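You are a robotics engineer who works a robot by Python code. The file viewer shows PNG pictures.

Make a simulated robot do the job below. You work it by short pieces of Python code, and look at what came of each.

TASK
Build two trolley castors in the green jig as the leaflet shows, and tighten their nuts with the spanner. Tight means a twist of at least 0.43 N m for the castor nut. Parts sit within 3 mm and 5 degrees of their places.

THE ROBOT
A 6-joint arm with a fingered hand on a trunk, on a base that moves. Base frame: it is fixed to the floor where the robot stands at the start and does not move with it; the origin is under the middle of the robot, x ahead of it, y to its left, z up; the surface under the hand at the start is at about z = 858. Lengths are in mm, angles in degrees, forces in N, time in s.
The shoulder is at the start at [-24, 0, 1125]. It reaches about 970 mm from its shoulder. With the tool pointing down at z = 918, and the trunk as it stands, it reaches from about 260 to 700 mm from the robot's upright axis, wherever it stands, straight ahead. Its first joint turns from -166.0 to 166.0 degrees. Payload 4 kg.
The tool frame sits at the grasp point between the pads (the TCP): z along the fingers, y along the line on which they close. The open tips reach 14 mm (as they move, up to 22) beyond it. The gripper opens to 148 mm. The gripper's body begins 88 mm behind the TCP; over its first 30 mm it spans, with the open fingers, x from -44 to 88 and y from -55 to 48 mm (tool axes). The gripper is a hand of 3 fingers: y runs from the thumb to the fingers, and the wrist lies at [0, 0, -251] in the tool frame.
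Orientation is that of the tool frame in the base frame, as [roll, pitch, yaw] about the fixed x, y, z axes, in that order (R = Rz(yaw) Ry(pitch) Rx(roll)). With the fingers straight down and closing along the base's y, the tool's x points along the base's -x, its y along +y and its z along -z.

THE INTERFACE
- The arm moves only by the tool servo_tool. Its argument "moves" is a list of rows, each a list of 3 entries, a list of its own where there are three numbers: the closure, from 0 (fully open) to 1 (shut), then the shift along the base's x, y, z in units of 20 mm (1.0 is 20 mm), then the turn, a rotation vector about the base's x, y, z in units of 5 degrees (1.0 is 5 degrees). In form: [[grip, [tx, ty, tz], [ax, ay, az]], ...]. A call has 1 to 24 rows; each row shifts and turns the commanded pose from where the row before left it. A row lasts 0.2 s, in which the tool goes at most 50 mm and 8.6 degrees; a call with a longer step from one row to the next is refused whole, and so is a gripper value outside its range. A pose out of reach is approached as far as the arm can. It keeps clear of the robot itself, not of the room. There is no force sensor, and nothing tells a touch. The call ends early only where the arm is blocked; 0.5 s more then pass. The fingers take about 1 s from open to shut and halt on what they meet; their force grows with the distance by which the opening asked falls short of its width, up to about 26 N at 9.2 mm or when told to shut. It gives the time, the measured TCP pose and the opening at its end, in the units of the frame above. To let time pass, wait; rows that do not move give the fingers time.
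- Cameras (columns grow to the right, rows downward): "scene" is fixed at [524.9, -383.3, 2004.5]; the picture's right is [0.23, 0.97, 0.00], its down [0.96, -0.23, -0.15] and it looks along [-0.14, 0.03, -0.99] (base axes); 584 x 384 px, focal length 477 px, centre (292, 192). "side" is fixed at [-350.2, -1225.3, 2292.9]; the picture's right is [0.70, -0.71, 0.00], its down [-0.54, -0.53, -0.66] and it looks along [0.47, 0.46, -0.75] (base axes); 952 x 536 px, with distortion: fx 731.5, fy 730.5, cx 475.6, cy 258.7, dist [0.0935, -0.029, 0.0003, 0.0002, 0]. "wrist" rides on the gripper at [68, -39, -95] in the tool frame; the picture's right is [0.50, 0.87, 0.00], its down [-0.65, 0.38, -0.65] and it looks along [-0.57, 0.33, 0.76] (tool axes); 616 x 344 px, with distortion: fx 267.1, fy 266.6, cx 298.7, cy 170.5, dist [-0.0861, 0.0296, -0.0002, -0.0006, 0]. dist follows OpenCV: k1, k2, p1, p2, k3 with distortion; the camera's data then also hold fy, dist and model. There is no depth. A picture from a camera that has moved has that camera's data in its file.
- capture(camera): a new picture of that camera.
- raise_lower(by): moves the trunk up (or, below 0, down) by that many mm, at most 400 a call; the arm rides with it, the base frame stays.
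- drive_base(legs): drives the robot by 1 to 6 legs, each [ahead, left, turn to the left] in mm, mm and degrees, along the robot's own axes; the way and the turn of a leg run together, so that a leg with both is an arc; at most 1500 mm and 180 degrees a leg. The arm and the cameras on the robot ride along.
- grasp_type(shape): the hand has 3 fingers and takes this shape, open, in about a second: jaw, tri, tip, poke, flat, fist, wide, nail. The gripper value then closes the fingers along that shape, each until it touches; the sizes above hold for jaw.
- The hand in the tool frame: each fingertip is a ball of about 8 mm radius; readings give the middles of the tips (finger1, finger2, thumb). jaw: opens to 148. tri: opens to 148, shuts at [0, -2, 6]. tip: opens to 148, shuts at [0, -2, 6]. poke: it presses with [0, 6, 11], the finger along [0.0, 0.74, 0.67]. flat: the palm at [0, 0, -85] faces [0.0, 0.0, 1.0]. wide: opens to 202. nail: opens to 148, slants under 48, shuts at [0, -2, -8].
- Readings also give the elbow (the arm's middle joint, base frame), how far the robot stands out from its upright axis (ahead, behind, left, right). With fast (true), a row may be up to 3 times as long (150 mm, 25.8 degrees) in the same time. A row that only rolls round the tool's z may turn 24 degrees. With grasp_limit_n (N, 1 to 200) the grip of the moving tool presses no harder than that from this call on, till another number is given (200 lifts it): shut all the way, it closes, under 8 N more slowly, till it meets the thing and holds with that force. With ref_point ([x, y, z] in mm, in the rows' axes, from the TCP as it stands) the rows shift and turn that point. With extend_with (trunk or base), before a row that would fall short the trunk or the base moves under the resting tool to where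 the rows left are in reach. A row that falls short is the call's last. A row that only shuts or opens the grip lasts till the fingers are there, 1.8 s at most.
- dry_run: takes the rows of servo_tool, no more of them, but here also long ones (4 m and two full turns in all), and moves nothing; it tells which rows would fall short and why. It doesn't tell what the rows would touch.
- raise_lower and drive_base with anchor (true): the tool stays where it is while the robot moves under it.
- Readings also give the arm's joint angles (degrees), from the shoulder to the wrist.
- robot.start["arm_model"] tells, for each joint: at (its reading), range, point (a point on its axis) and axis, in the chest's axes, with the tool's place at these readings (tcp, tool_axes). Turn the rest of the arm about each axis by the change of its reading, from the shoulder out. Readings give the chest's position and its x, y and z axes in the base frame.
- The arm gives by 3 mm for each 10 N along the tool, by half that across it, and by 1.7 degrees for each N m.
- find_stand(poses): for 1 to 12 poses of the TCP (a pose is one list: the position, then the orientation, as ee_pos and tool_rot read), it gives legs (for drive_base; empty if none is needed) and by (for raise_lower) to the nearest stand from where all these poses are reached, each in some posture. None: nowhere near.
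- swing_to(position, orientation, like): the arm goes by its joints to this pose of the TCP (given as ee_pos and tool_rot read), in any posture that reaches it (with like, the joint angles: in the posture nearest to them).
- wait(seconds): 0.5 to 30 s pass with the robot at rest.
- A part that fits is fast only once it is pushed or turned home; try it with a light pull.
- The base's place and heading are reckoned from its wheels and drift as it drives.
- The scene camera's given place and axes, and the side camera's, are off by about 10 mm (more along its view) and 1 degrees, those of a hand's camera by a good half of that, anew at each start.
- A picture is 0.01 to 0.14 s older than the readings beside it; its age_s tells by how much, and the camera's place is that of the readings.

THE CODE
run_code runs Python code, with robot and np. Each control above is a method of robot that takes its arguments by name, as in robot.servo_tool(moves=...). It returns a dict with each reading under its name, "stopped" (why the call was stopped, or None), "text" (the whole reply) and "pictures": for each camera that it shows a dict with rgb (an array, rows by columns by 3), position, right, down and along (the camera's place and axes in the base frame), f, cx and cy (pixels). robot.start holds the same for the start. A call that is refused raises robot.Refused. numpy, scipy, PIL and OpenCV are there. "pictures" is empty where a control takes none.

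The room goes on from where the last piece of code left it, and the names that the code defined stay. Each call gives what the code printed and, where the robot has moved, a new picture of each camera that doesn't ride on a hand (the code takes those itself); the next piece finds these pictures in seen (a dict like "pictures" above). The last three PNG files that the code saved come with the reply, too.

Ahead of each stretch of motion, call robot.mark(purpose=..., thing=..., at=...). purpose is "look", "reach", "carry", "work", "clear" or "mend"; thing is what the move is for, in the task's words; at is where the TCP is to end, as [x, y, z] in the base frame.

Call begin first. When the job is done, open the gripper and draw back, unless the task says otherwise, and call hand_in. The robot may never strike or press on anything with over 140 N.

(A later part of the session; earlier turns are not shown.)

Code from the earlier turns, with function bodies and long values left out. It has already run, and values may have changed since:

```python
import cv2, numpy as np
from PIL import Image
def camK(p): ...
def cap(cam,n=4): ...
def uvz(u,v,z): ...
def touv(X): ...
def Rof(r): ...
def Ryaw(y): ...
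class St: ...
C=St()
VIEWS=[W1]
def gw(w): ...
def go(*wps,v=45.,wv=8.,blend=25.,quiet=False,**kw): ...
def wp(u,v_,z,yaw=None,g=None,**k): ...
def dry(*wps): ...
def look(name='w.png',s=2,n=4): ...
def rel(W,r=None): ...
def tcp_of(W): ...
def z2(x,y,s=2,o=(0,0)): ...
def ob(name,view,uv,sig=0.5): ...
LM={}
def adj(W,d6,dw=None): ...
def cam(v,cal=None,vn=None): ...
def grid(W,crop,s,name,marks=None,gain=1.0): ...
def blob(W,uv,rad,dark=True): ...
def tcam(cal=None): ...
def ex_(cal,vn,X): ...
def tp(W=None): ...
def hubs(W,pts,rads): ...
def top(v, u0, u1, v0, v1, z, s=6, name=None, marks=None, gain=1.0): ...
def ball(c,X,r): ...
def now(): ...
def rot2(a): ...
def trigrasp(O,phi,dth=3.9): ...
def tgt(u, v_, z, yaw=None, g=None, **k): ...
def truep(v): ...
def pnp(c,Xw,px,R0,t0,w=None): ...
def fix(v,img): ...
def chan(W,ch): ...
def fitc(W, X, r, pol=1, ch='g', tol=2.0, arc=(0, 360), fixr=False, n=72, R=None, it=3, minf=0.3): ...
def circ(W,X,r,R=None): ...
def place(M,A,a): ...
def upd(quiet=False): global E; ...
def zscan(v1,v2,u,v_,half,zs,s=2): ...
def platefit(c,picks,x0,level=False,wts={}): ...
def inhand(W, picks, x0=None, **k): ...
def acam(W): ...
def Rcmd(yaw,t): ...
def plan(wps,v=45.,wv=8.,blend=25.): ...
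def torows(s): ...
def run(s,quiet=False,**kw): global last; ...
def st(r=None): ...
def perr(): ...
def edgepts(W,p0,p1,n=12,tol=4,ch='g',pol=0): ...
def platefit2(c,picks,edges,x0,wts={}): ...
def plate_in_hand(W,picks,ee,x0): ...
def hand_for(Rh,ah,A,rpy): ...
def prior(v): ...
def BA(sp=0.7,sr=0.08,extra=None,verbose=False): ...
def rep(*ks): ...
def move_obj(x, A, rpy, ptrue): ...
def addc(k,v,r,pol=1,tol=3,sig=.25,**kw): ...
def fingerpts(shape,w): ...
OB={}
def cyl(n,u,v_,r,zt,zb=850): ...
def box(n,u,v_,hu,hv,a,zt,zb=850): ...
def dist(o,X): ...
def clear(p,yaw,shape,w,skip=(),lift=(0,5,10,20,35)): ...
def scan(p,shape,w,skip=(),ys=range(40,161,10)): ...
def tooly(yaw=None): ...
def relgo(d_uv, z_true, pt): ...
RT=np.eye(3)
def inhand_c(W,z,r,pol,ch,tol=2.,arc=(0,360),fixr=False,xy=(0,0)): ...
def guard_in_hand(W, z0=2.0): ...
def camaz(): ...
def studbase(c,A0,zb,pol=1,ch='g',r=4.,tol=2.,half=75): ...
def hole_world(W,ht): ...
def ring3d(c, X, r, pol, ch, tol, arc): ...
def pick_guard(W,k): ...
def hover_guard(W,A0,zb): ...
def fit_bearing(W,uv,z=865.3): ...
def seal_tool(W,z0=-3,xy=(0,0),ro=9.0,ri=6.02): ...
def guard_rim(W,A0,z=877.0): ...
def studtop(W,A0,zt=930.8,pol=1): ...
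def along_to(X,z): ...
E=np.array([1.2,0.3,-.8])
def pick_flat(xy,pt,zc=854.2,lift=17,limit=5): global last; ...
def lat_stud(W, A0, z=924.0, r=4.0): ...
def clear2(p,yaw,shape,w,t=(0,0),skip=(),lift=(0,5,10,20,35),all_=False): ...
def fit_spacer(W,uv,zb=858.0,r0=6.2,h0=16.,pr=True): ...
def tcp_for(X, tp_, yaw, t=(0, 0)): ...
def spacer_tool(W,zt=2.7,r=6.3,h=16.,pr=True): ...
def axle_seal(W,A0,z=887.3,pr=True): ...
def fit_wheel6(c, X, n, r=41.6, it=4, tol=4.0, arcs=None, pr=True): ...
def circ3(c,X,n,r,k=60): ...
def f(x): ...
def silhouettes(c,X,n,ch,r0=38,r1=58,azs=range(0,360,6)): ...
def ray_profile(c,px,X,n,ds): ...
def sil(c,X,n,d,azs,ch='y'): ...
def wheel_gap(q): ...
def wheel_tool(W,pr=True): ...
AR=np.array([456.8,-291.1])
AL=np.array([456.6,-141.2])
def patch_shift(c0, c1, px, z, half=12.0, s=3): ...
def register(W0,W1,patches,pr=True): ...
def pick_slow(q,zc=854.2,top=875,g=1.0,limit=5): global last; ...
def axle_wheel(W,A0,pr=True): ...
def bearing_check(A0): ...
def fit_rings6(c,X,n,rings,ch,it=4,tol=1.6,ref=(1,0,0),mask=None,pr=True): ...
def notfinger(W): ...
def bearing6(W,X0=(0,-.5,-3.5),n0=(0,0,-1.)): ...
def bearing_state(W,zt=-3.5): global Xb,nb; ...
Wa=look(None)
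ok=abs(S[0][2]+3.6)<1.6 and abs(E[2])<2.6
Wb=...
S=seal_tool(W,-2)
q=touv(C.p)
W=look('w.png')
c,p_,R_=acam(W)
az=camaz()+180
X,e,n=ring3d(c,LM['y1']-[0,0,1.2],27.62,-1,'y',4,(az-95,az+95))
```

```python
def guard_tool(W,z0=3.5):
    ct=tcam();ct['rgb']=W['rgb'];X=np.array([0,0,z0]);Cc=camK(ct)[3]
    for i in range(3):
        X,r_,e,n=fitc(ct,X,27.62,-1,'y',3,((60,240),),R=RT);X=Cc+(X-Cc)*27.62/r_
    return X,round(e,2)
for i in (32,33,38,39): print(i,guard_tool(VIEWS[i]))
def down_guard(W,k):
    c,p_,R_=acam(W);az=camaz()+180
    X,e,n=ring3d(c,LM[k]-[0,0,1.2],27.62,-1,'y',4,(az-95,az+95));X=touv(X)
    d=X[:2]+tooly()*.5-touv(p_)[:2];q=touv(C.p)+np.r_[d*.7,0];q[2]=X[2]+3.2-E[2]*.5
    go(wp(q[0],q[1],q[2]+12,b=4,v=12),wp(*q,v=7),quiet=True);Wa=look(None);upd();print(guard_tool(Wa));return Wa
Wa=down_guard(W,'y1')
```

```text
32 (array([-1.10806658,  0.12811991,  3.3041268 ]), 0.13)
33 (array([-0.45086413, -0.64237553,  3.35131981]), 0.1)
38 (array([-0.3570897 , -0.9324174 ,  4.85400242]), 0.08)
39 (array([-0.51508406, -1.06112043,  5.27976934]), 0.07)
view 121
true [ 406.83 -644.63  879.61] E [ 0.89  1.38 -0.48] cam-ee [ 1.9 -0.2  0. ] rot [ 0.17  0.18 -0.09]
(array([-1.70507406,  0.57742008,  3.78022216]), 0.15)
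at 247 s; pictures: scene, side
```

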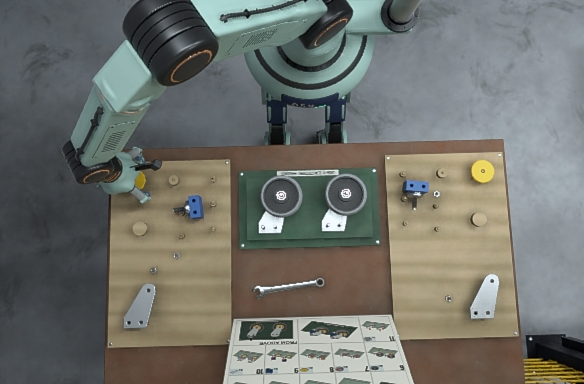

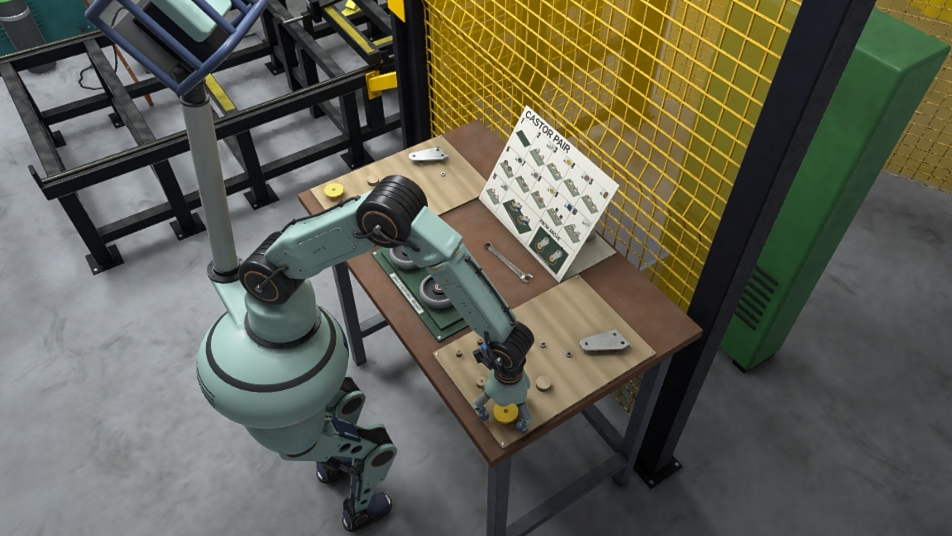

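```python
go(dict(g=gw(51.5)));Wa=look(None);print(guard_tool(Wa))
robot.mark(purpose='carry',thing='yellow guard',at=list(uvz(*AR,925)))
q=touv(C.p)
go(wp(q[0],q[1],q[2]+8,v=4,b=.1),wp(q[0],q[1],q[2]+22,v=8));Wb=look(None);print(guard_tool(Wb))
Image.fromarray(np.hstack([grid(W,(220,70,410,230),3.5,None,None,1.1) for W in(Wa,Wb)])).save('a.png')
```

```text
t248.1 uvz [ 405.9 -644.6  879.8] err [-0.1  1.5 -0.3] yaw 57.0 rerr [0.17 0.15 0.1 ] w 51.9 J6 -42.5 tips [[28.4, 15.5, 5.3], [-28.0, 16.0, 5.6], [-0.1, -34.2, 6.7]]
view 122
(array([-0.97071429, -0.78866235,  3.61423331]), 0.09)
t249.4 uvz [ 407.5 -646.   902.9] err [1.5 0.1 0.8] yaw 57.0 rerr [0.13 0.06 0.1 ] w 52.7 J6 -42.1 tips [[28.4, 15.5, 5.3], [-28.0, 16.0, 5.6], [-0.1, -34.2, 6.7]]
view 123
(array([-1.10033929, -0.56004299,  3.75321431]), 0.08)
at 249 s; pictures: scene, side, a.png
```

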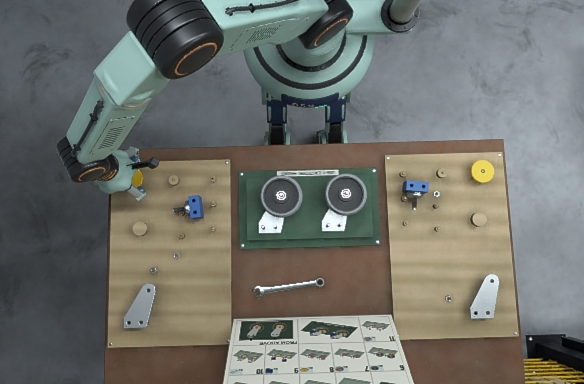

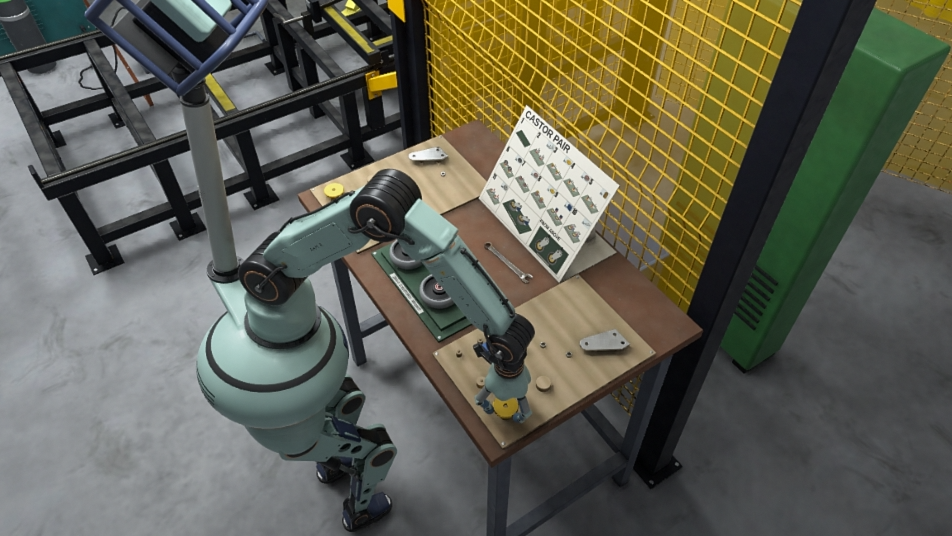

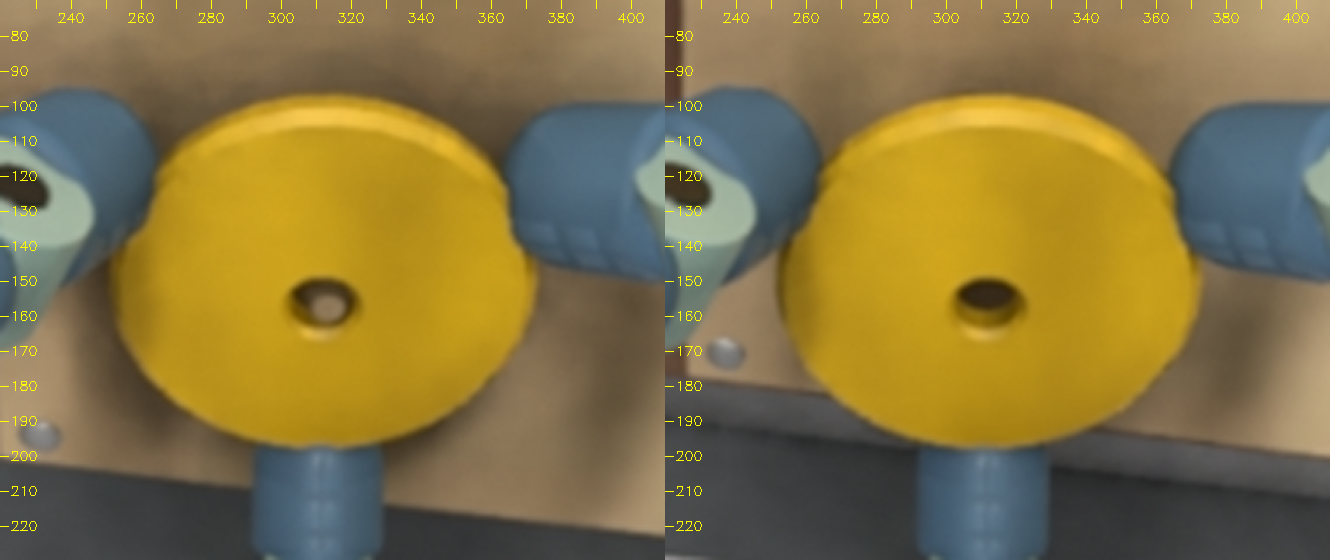

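```python
OB.pop('y1',None)
gt=guard_tool(Wb)[0];g_=tcp_for((*AR,940),gt,57);print(g_)
go(wp(412,-615,945,57,b=22),wp(447,-345,968,57,b=22),wp(g_[0]-1.3,g_[1]-1.2,948,57,v=16),v=40)
def guard_check(A0,name='a.png'):
    W=look(None);upd(True);gt,e=guard_tool(W);h,pt=hole_world(W,gt+[0,0,3]);c,p_,R_=acam(W)
    f=fitc(c,uvz(*A0,908.4),41.6,1,'g',3,arc=(camaz()-45,camaz()+45),fixr=True,n=180);A=touv(f[0])[:2]
    d=A-h[:2];print('guard',gt.round(2),e,'wheel',A.round(2),round(f[2],2),'d',d.round(2),'z',pt[2].round(1),'E',E.round(1))
    if name:grid(W,(220,20,410,210),4,name,[circ(c,f[0],41.6)],1.2)
    return W,d
W,d=guard_check(AR)
```

```text
[ 457.72076928 -290.27745601  943.75321431]
t252.3 uvz [ 458.5 -292.   946.9] err [ 2.  -0.5 -1.1] yaw 57.0 rerr [0.07 0.19 0.  ] w 52.5 J6 5.4 tips [[28.7, 16.6, 7.0], [-28.9, 16.0, 6.8], [-0.4, -35.1, 6.1]]
view 124
guard [-0.63 -1.04  3.61] 0.07 wheel [ 456.96 -291.18] 0.04 d [-1.11  0.85] z 946.4 E [ 2.9 -0.3 -1.6]
at 252 s; pictures: scene, side, a.png
```

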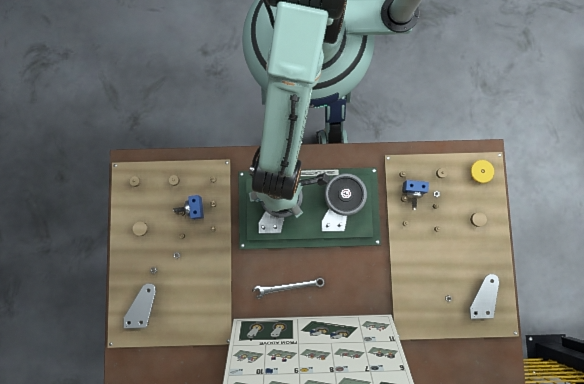

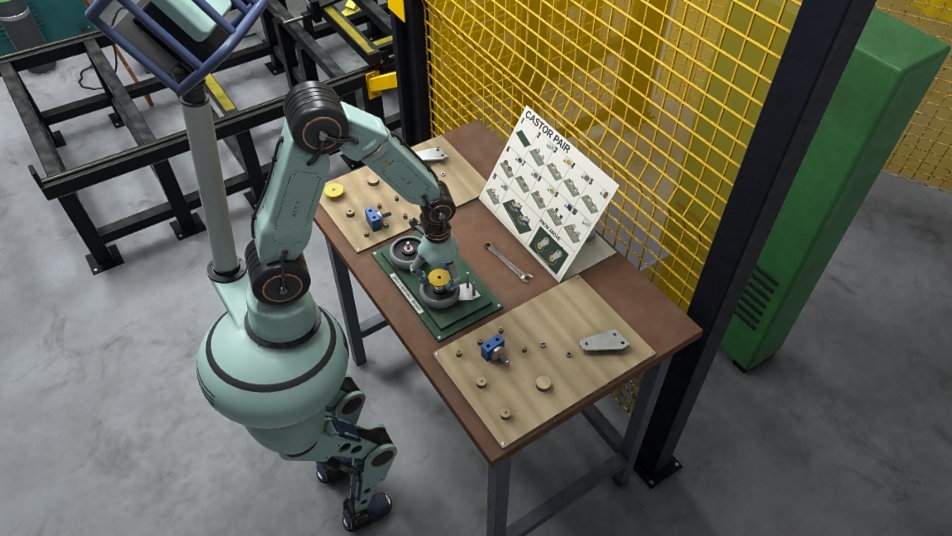

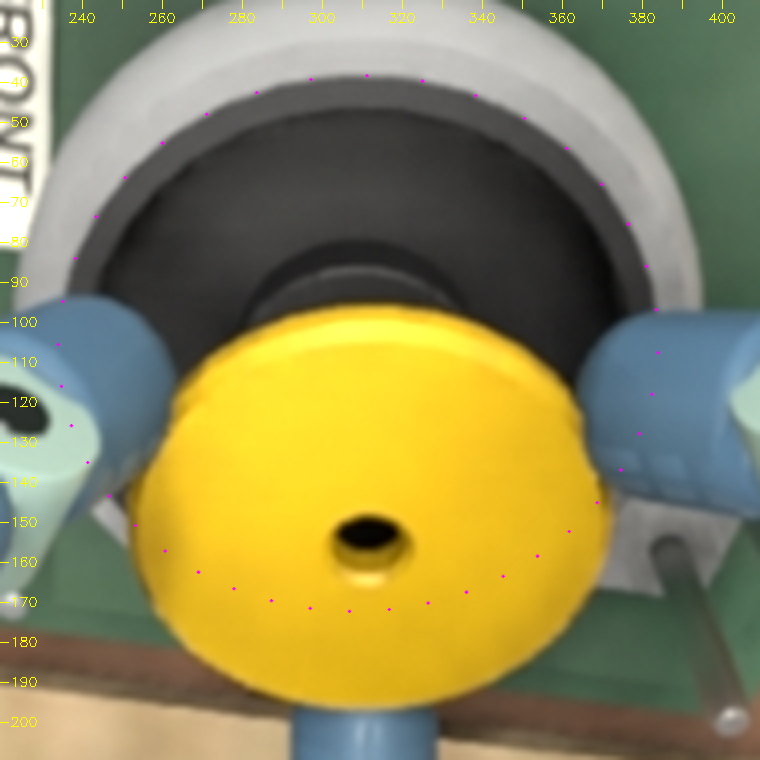

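```python
q=touv(C.p)+[-.1,.1,0]
go(wp(q[0],q[1],941.5,v=3),quiet=True);W,d=guard_check(AR,None)
q=q+np.r_[d*.6,0]
if np.linalg.norm(d)<1.8:
    go(wp(q[0],q[1],931,v=2.7),quiet=True);W,d=guard_check(AR)
```

```text
view 125
guard [-0.99 -0.74  3.79] 0.07 wheel [ 456.26 -289.69] 0.04 d [-0.57  0.53] z 941.0 E [ 1.6  1.8 -0.5]
view 126
guard [-0.64 -1.07  3.19] 0.09 wheel [ 456.3  -290.56] 0.04 d [-0.66  0.06] z 929.3 E [ 2.2  0.6 -1.7]
at 254 s; pictures: scene, side, a.png
```

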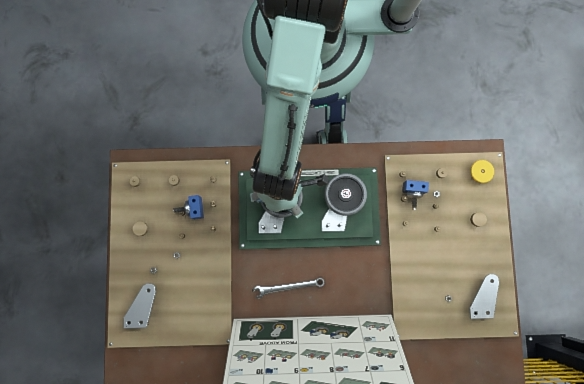

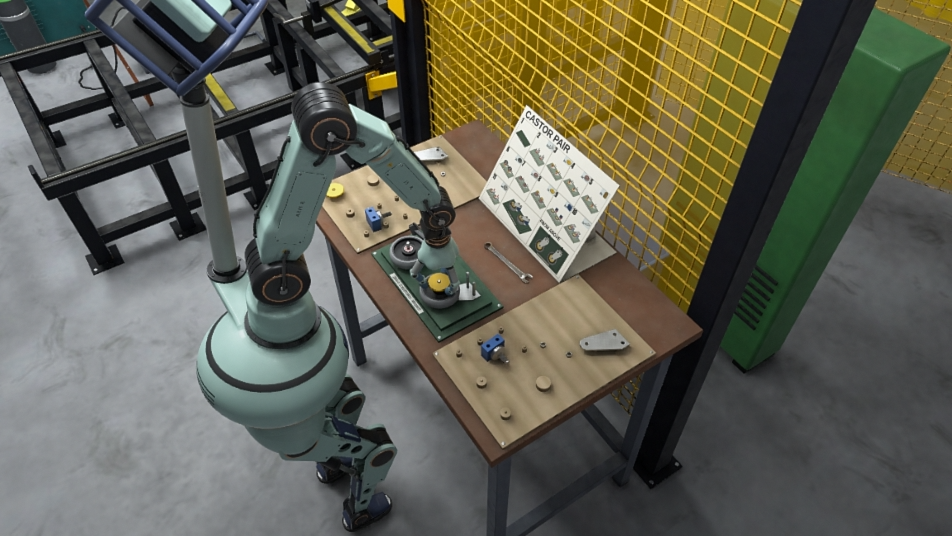

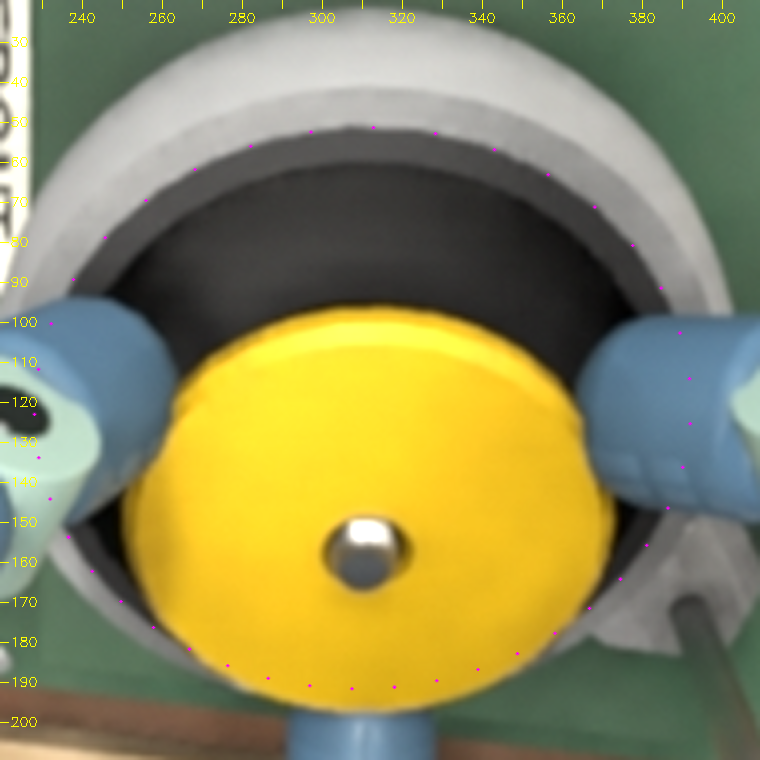

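```python
q=touv(C.p)
go(wp(q[0],q[1],925.5,v=3),quiet=True)
robot.mark(purpose='clear',thing='yellow guard',at=list(uvz(*AR,960)))
go(dict(g=gw(72)));Wa=look(None);upd();gt,e=guard_tool(Wa,10);print(gt,e,hole_world(Wa,gt))
OB['gR2']=('c',*AR,28,908,916)
robot.mark(purpose='reach',thing='yellow guard',at=list(uvz(406.2,192.3,880)))
go(wp(q[0],q[1],962,57,gw(72),v=22,b=12),wp(430,-20,972,62,b=40),wp(405,191.5,945,68,b=18),wp(405,191.5,908,68,gw(72),v=14))
W=look('w.png');upd()
grid(Wa,(220,60,410,230),4,'a.png',None,1.1);
```

```text
t256.4 uvz [ 457.6 -291.2  923.7] err [ 1.6 -0.2 -1.8] yaw 57.0 rerr [0.13 0.06 0.1 ] w 72.0 J6 4.9 tips [[37.7, 21.2, 5.9], [-38.2, 22.8, 5.6], [0.0, -44.3, 6.6]]
view 127
true [ 457.17 -290.79  923.29] E [ 1.19  0.27 -2.21] cam-ee [-0.8  0.8 -0.8] rot [ 0.13  0.2  -0.13]
[-1.22763979 -0.04777417  9.87267501] 0.12 (array([ 456.64600138, -291.89759787,  913.41785507]), array([ 457.17319359, -290.79450396,  923.29127119]))
t259.8 uvz [405.  191.  906.8] err [-0.  -0.5 -1.2] yaw 68.0 rerr [-0.12 -0.08  0.  ] w 72.1 J6 73.0 tips [[38.1, 22.2, 5.6], [-38.2, 22.8, 5.6], [0.0, -44.3, 6.6]]
view 128
true [405.81 191.83 906.52] E [ 0.81  0.33 -1.48] cam-ee [ 1.6  1.7 -0.6] rot [-0.15 -0.11 -0.17]
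at 260 s; pictures: scene, side, w.png, a.png
```

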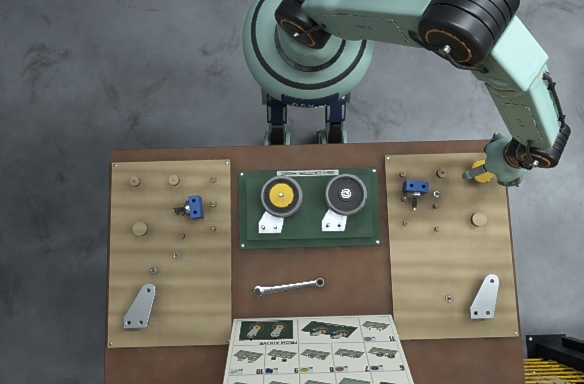

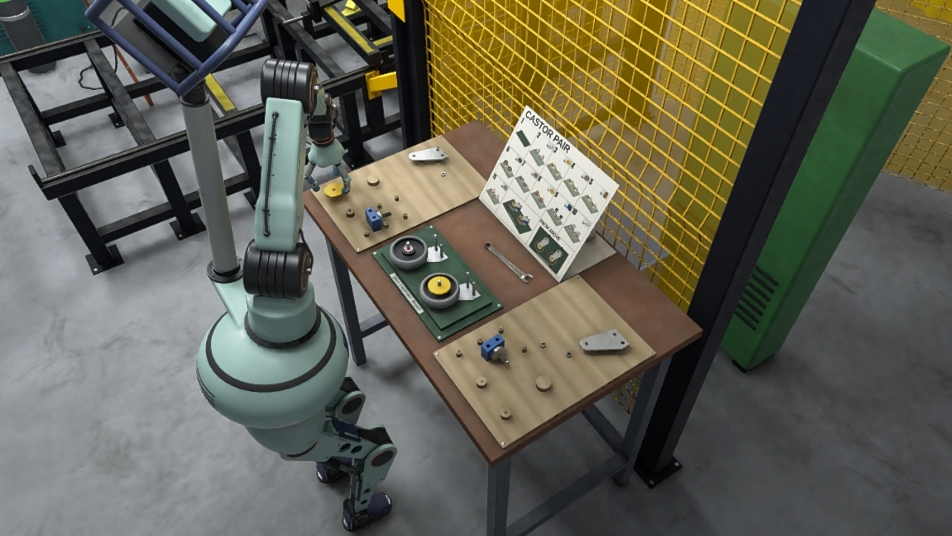

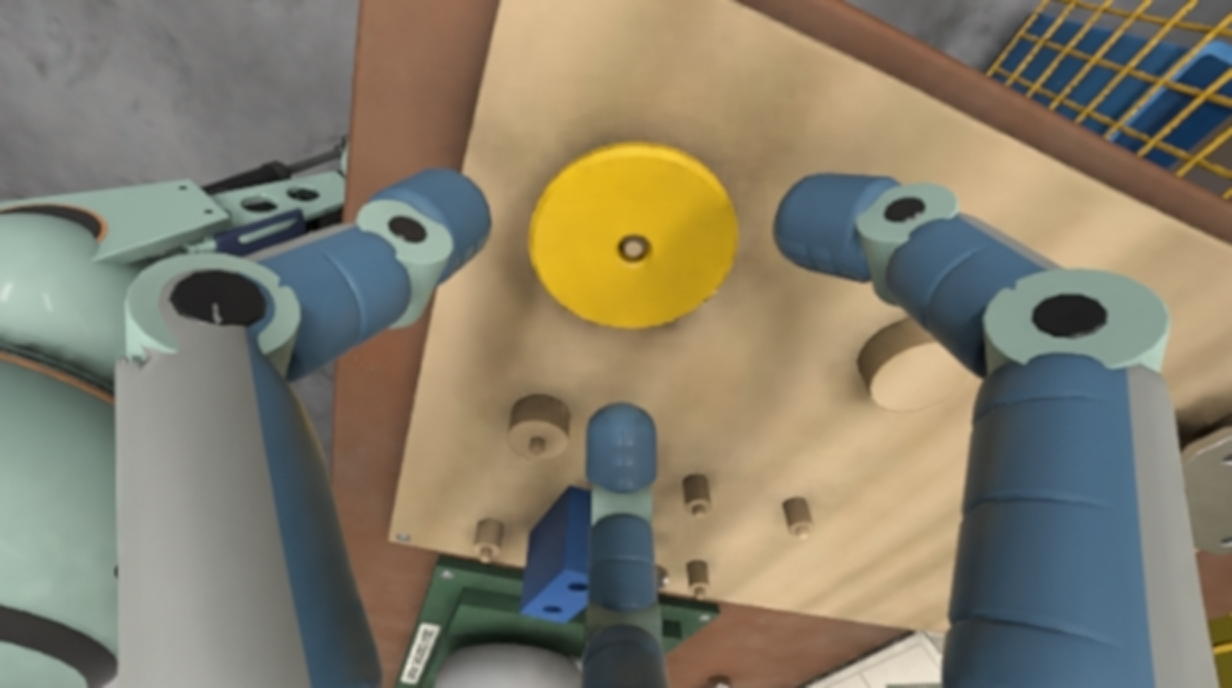

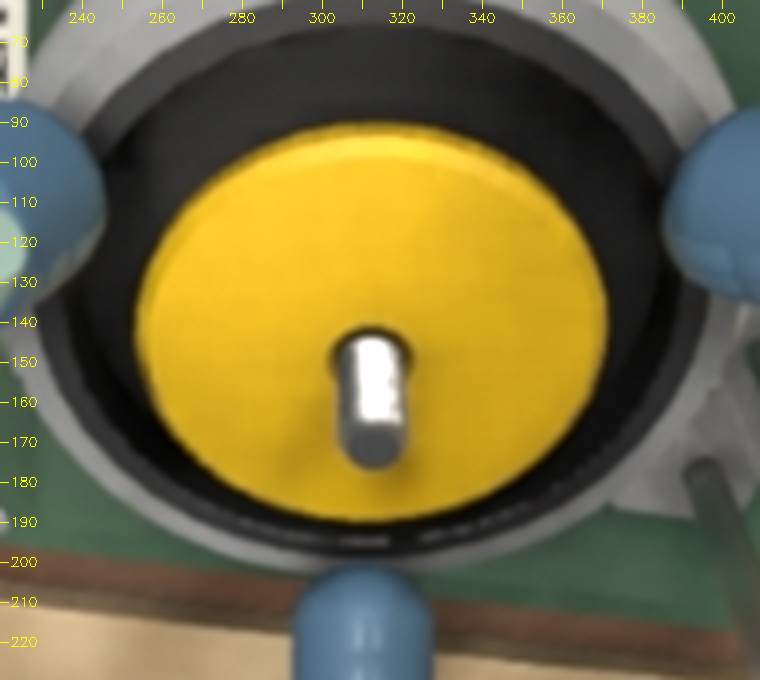

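```python
Wa=down_guard(W,'y4');gt,e=guard_tool(Wa)
if 2.2<gt[2]<4.7 and np.hypot(gt[0]+.6,gt[1]+.7)<2.6:
    go(dict(g=gw(51.5)));Wa=look(None);print(guard_tool(Wa))
    robot.mark(purpose='carry',thing='yellow guard',at=list(uvz(*AL,925)))
    q=touv(C.p)
    go(wp(q[0],q[1],q[2]+8,v=4,b=.1),wp(q[0],q[1],q[2]+22,v=8));Wb=look(None);print(guard_tool(Wb))
    Image.fromarray(np.hstack([grid(W,(220,70,410,230),3.5,None,None,1.1) for W in(Wa,Wb)])).save('a.png')
```

```text
view 129
true [406.35 194.22 879.39] E [ 0.21  1.43 -1.35] cam-ee [ 1.3  0.5 -0.2] rot [-0.2  -0.04 -0.13]
(array([-0.80837834,  0.1632855 ,  3.79587509]), 0.1)
t262.0 uvz [405.7 193.9 879.8] err [-0.4  1.1 -0.9] yaw 68.0 rerr [-0.02 -0.1   0.  ] w 52.3 J6 73.5 tips [[28.6, 15.1, 5.2], [-28.3, 16.7, 4.8], [-1.1, -32.9, 4.8]]
view 130
(array([-1.04796586, -0.3436457 ,  3.15117901]), 0.11)
t263.3 uvz [407.5 194.7 901.4] err [ 1.4  1.9 -1.3] yaw 68.0 rerr [-0.02 -0.1   0.  ] w 52.4 J6 72.9 tips [[27.7, 16.2, 6.9], [-28.8, 16.3, 5.5], [0.2, -33.9, 6.6]]
view 131
(array([-0.58394837, -0.52173987,  3.33656086]), 0.07)
at 263 s; pictures: scene, side, a.png
```

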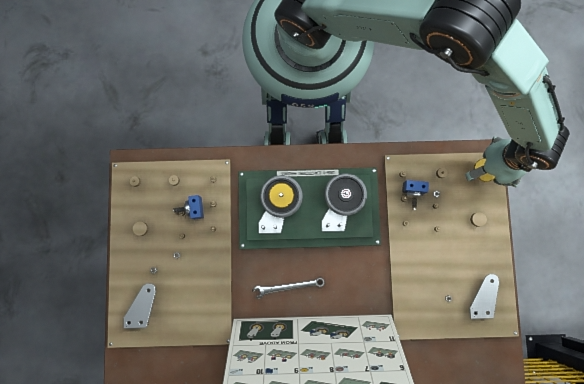

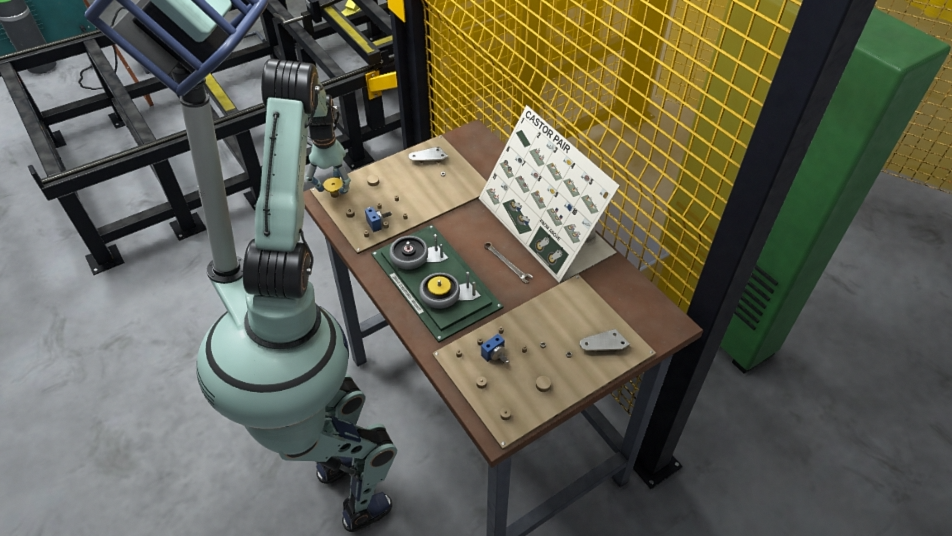

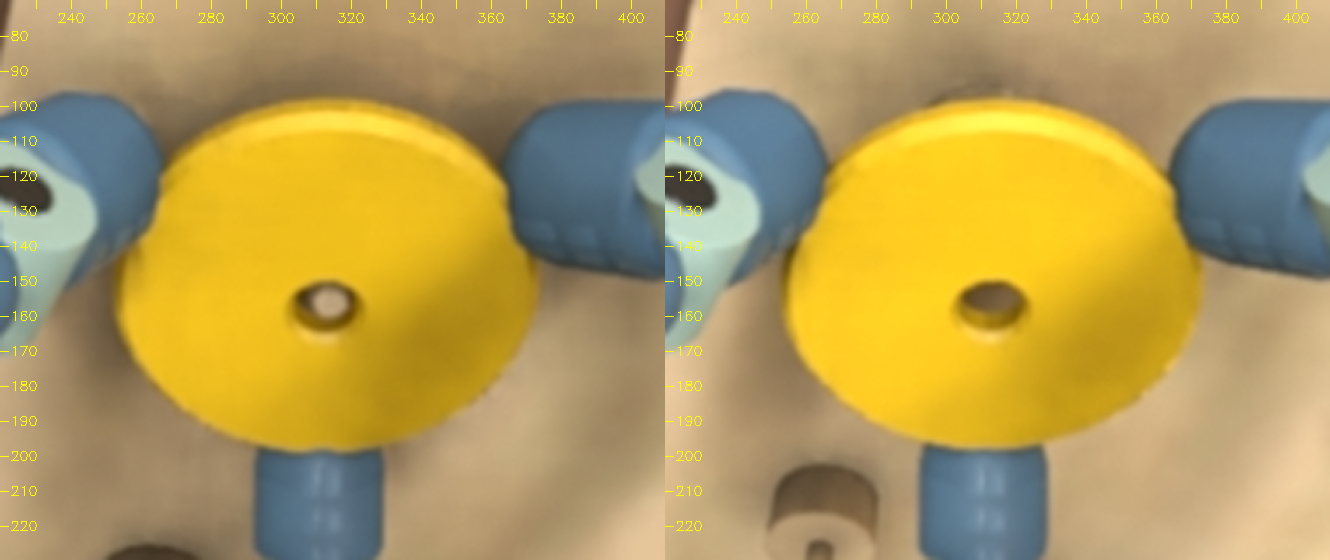

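```python
OB.pop('y4',None)
gt=guard_tool(Wb)[0];g_=tcp_for((456.7,-140.7,940),gt,65);print(g_)
go(wp(410,165,945,68,b=22),wp(448,-90,968,66,b=22),wp(g_[0]-1.6,g_[1]-1.,946,65,v=16),v=40)
W,d=guard_check(AL)
```

```text
[ 457.34169196 -140.25117975  943.33656086]
t266.2 uvz [ 456.3 -141.2  945. ] err [ 0.6  0.  -1. ] yaw 65.0 rerr [0.14 0.17 0.1 ] w 52.6 J6 27.8 tips [[27.7, 16.2, 6.9], [-28.8, 16.3, 5.5], [0.3, -34.4, 5.1]]
view 132
guard [-0.93 -0.39  3.38] 0.09 wheel [ 456.42 -140.23] 0.05 d [0.62 1.63] z 945.2 E [ 0.7  0.2 -0.8]
at 266 s; pictures: scene, side, a.png
```

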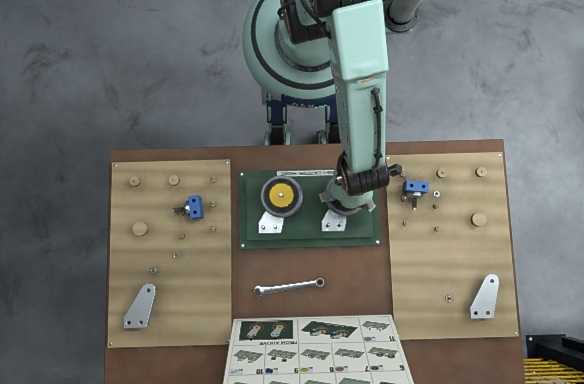

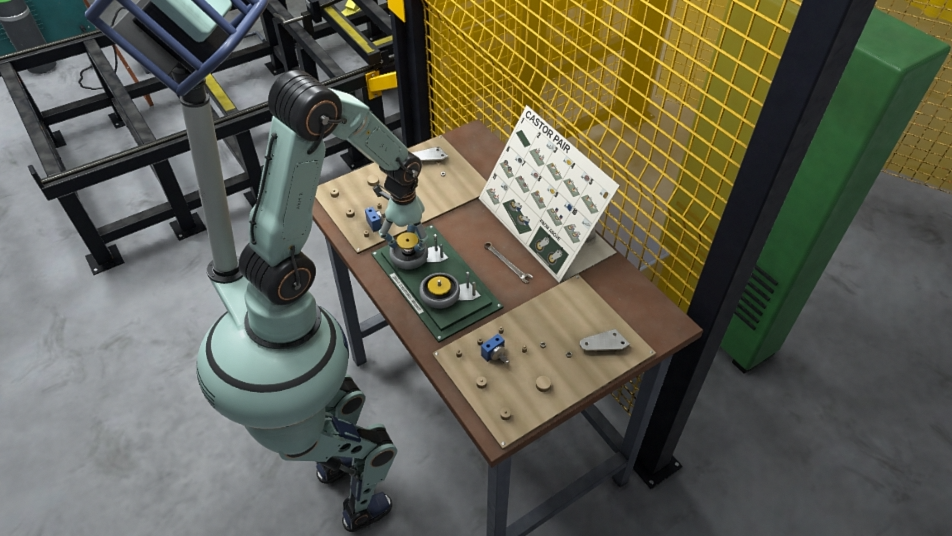

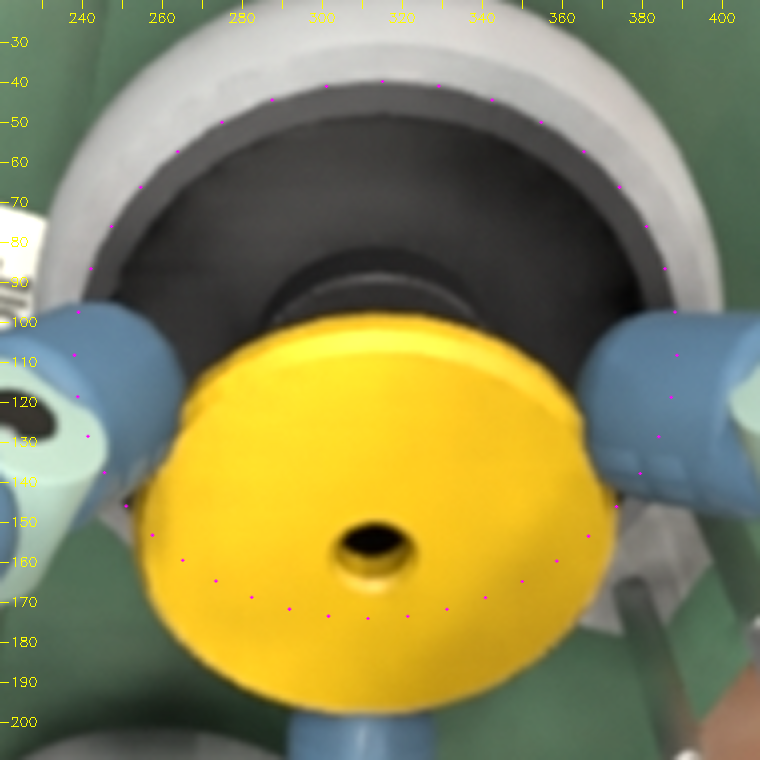

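```python
q=touv(C.p)+[.2,.8,0]
go(wp(q[0],q[1],941.3,v=3),quiet=True);W,d=guard_check(AL,None)
q=q+np.r_[d*.5,0]
if np.linalg.norm(d)<1.8:
    go(wp(q[0],q[1],931,v=2.7),quiet=True);W,d=guard_check(AL)
```

```text
view 133
guard [-1.61 -0.26  4.02] 0.07 wheel [ 456.32 -140.01] 0.04 d [-0.85  0.5 ] z 941.5 E [1.9 1.4 0.2]
view 134
guard [-0.86 -0.3   3.43] 0.12 wheel [ 456.7  -139.04] 0.04 d [0.69 1.05] z 930.2 E [ 1.   0.9 -0.8]
at 268 s; pictures: scene, side, a.png
```

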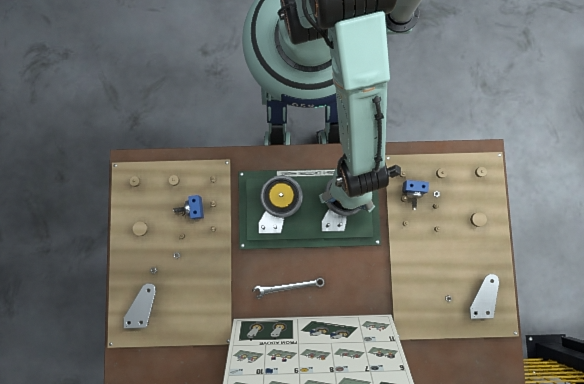

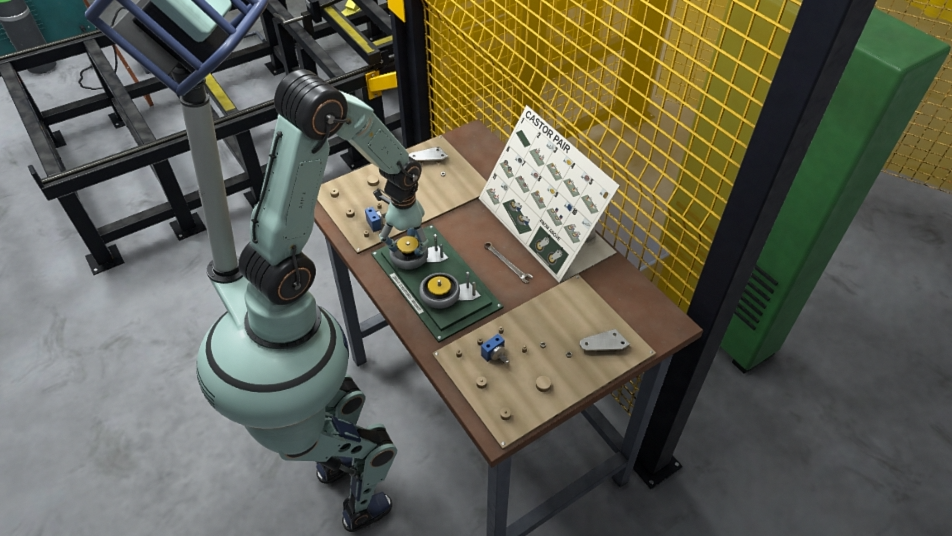

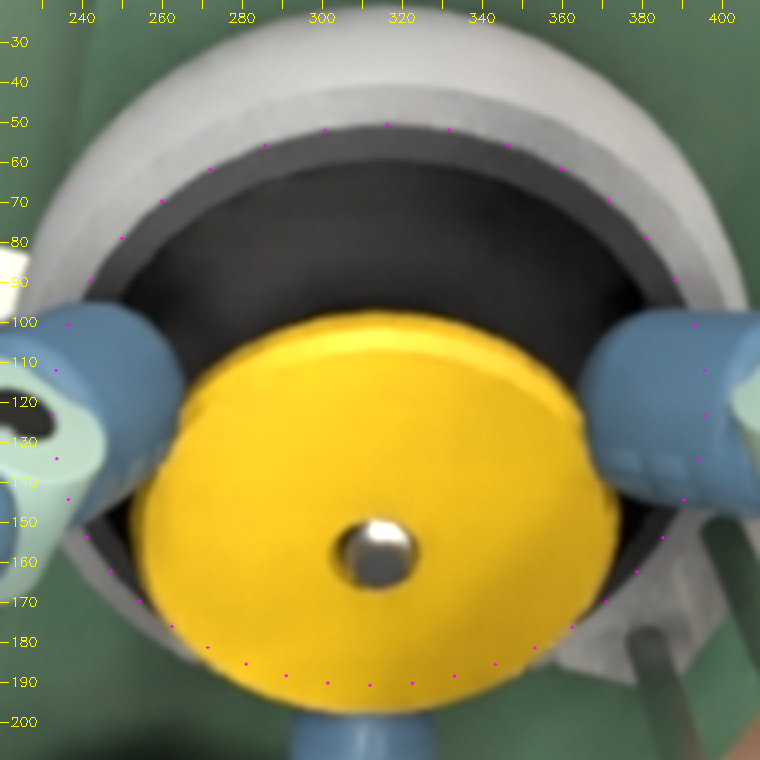

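```python
q=touv(C.p)
go(wp(q[0],q[1],925,v=3),quiet=True)
robot.mark(purpose='clear',thing='yellow guard',at=list(uvz(*AL,960)))
go(dict(g=gw(70)));Wa=look('w.png');upd();gt,e=guard_tool(Wa,10);print(gt,e,hole_world(Wa,gt))
OB['gL2']=('c',*AL,28,908,916)
Image.fromarray(np.vstack([np.hstack([grid(VIEWS[94],(180,205,290,300),7,None,None,1.3),grid(VIEWS[96],(180,215,290,310),7,None,None,1.3)]),np.hstack([grid(VIEWS[74],(0,80,110,215),7,None,None,1.3),grid(VIEWS[65],(330,100,440,235),7,None,None,1.3)])])).save('a.png')
```

```text
t270.3 uvz [ 456.5 -139.3  923.2] err [ 1.   0.9 -1.8] yaw 65.0 rerr [0.02 0.1  0.1 ] w 70.3 J6 28.5 tips [[37.7, 20.8, 5.9], [-38.1, 21.7, 6.0], [0.6, -43.4, 4.4]]
view 135
true [ 456.68 -139.75  923.75] E [ 1.16  0.45 -1.25] cam-ee [ 0.3 -0.8  1.1] rot [0.15 0.05 0.03]
[-0.93958831  0.39159347  9.51423379] 0.08 (array([ 456.83903852, -140.73187447,  914.22824052]), array([ 456.68121214, -139.75183086,  923.74514241]))
at 270 s; pictures: scene, side, w.png, a.png
```

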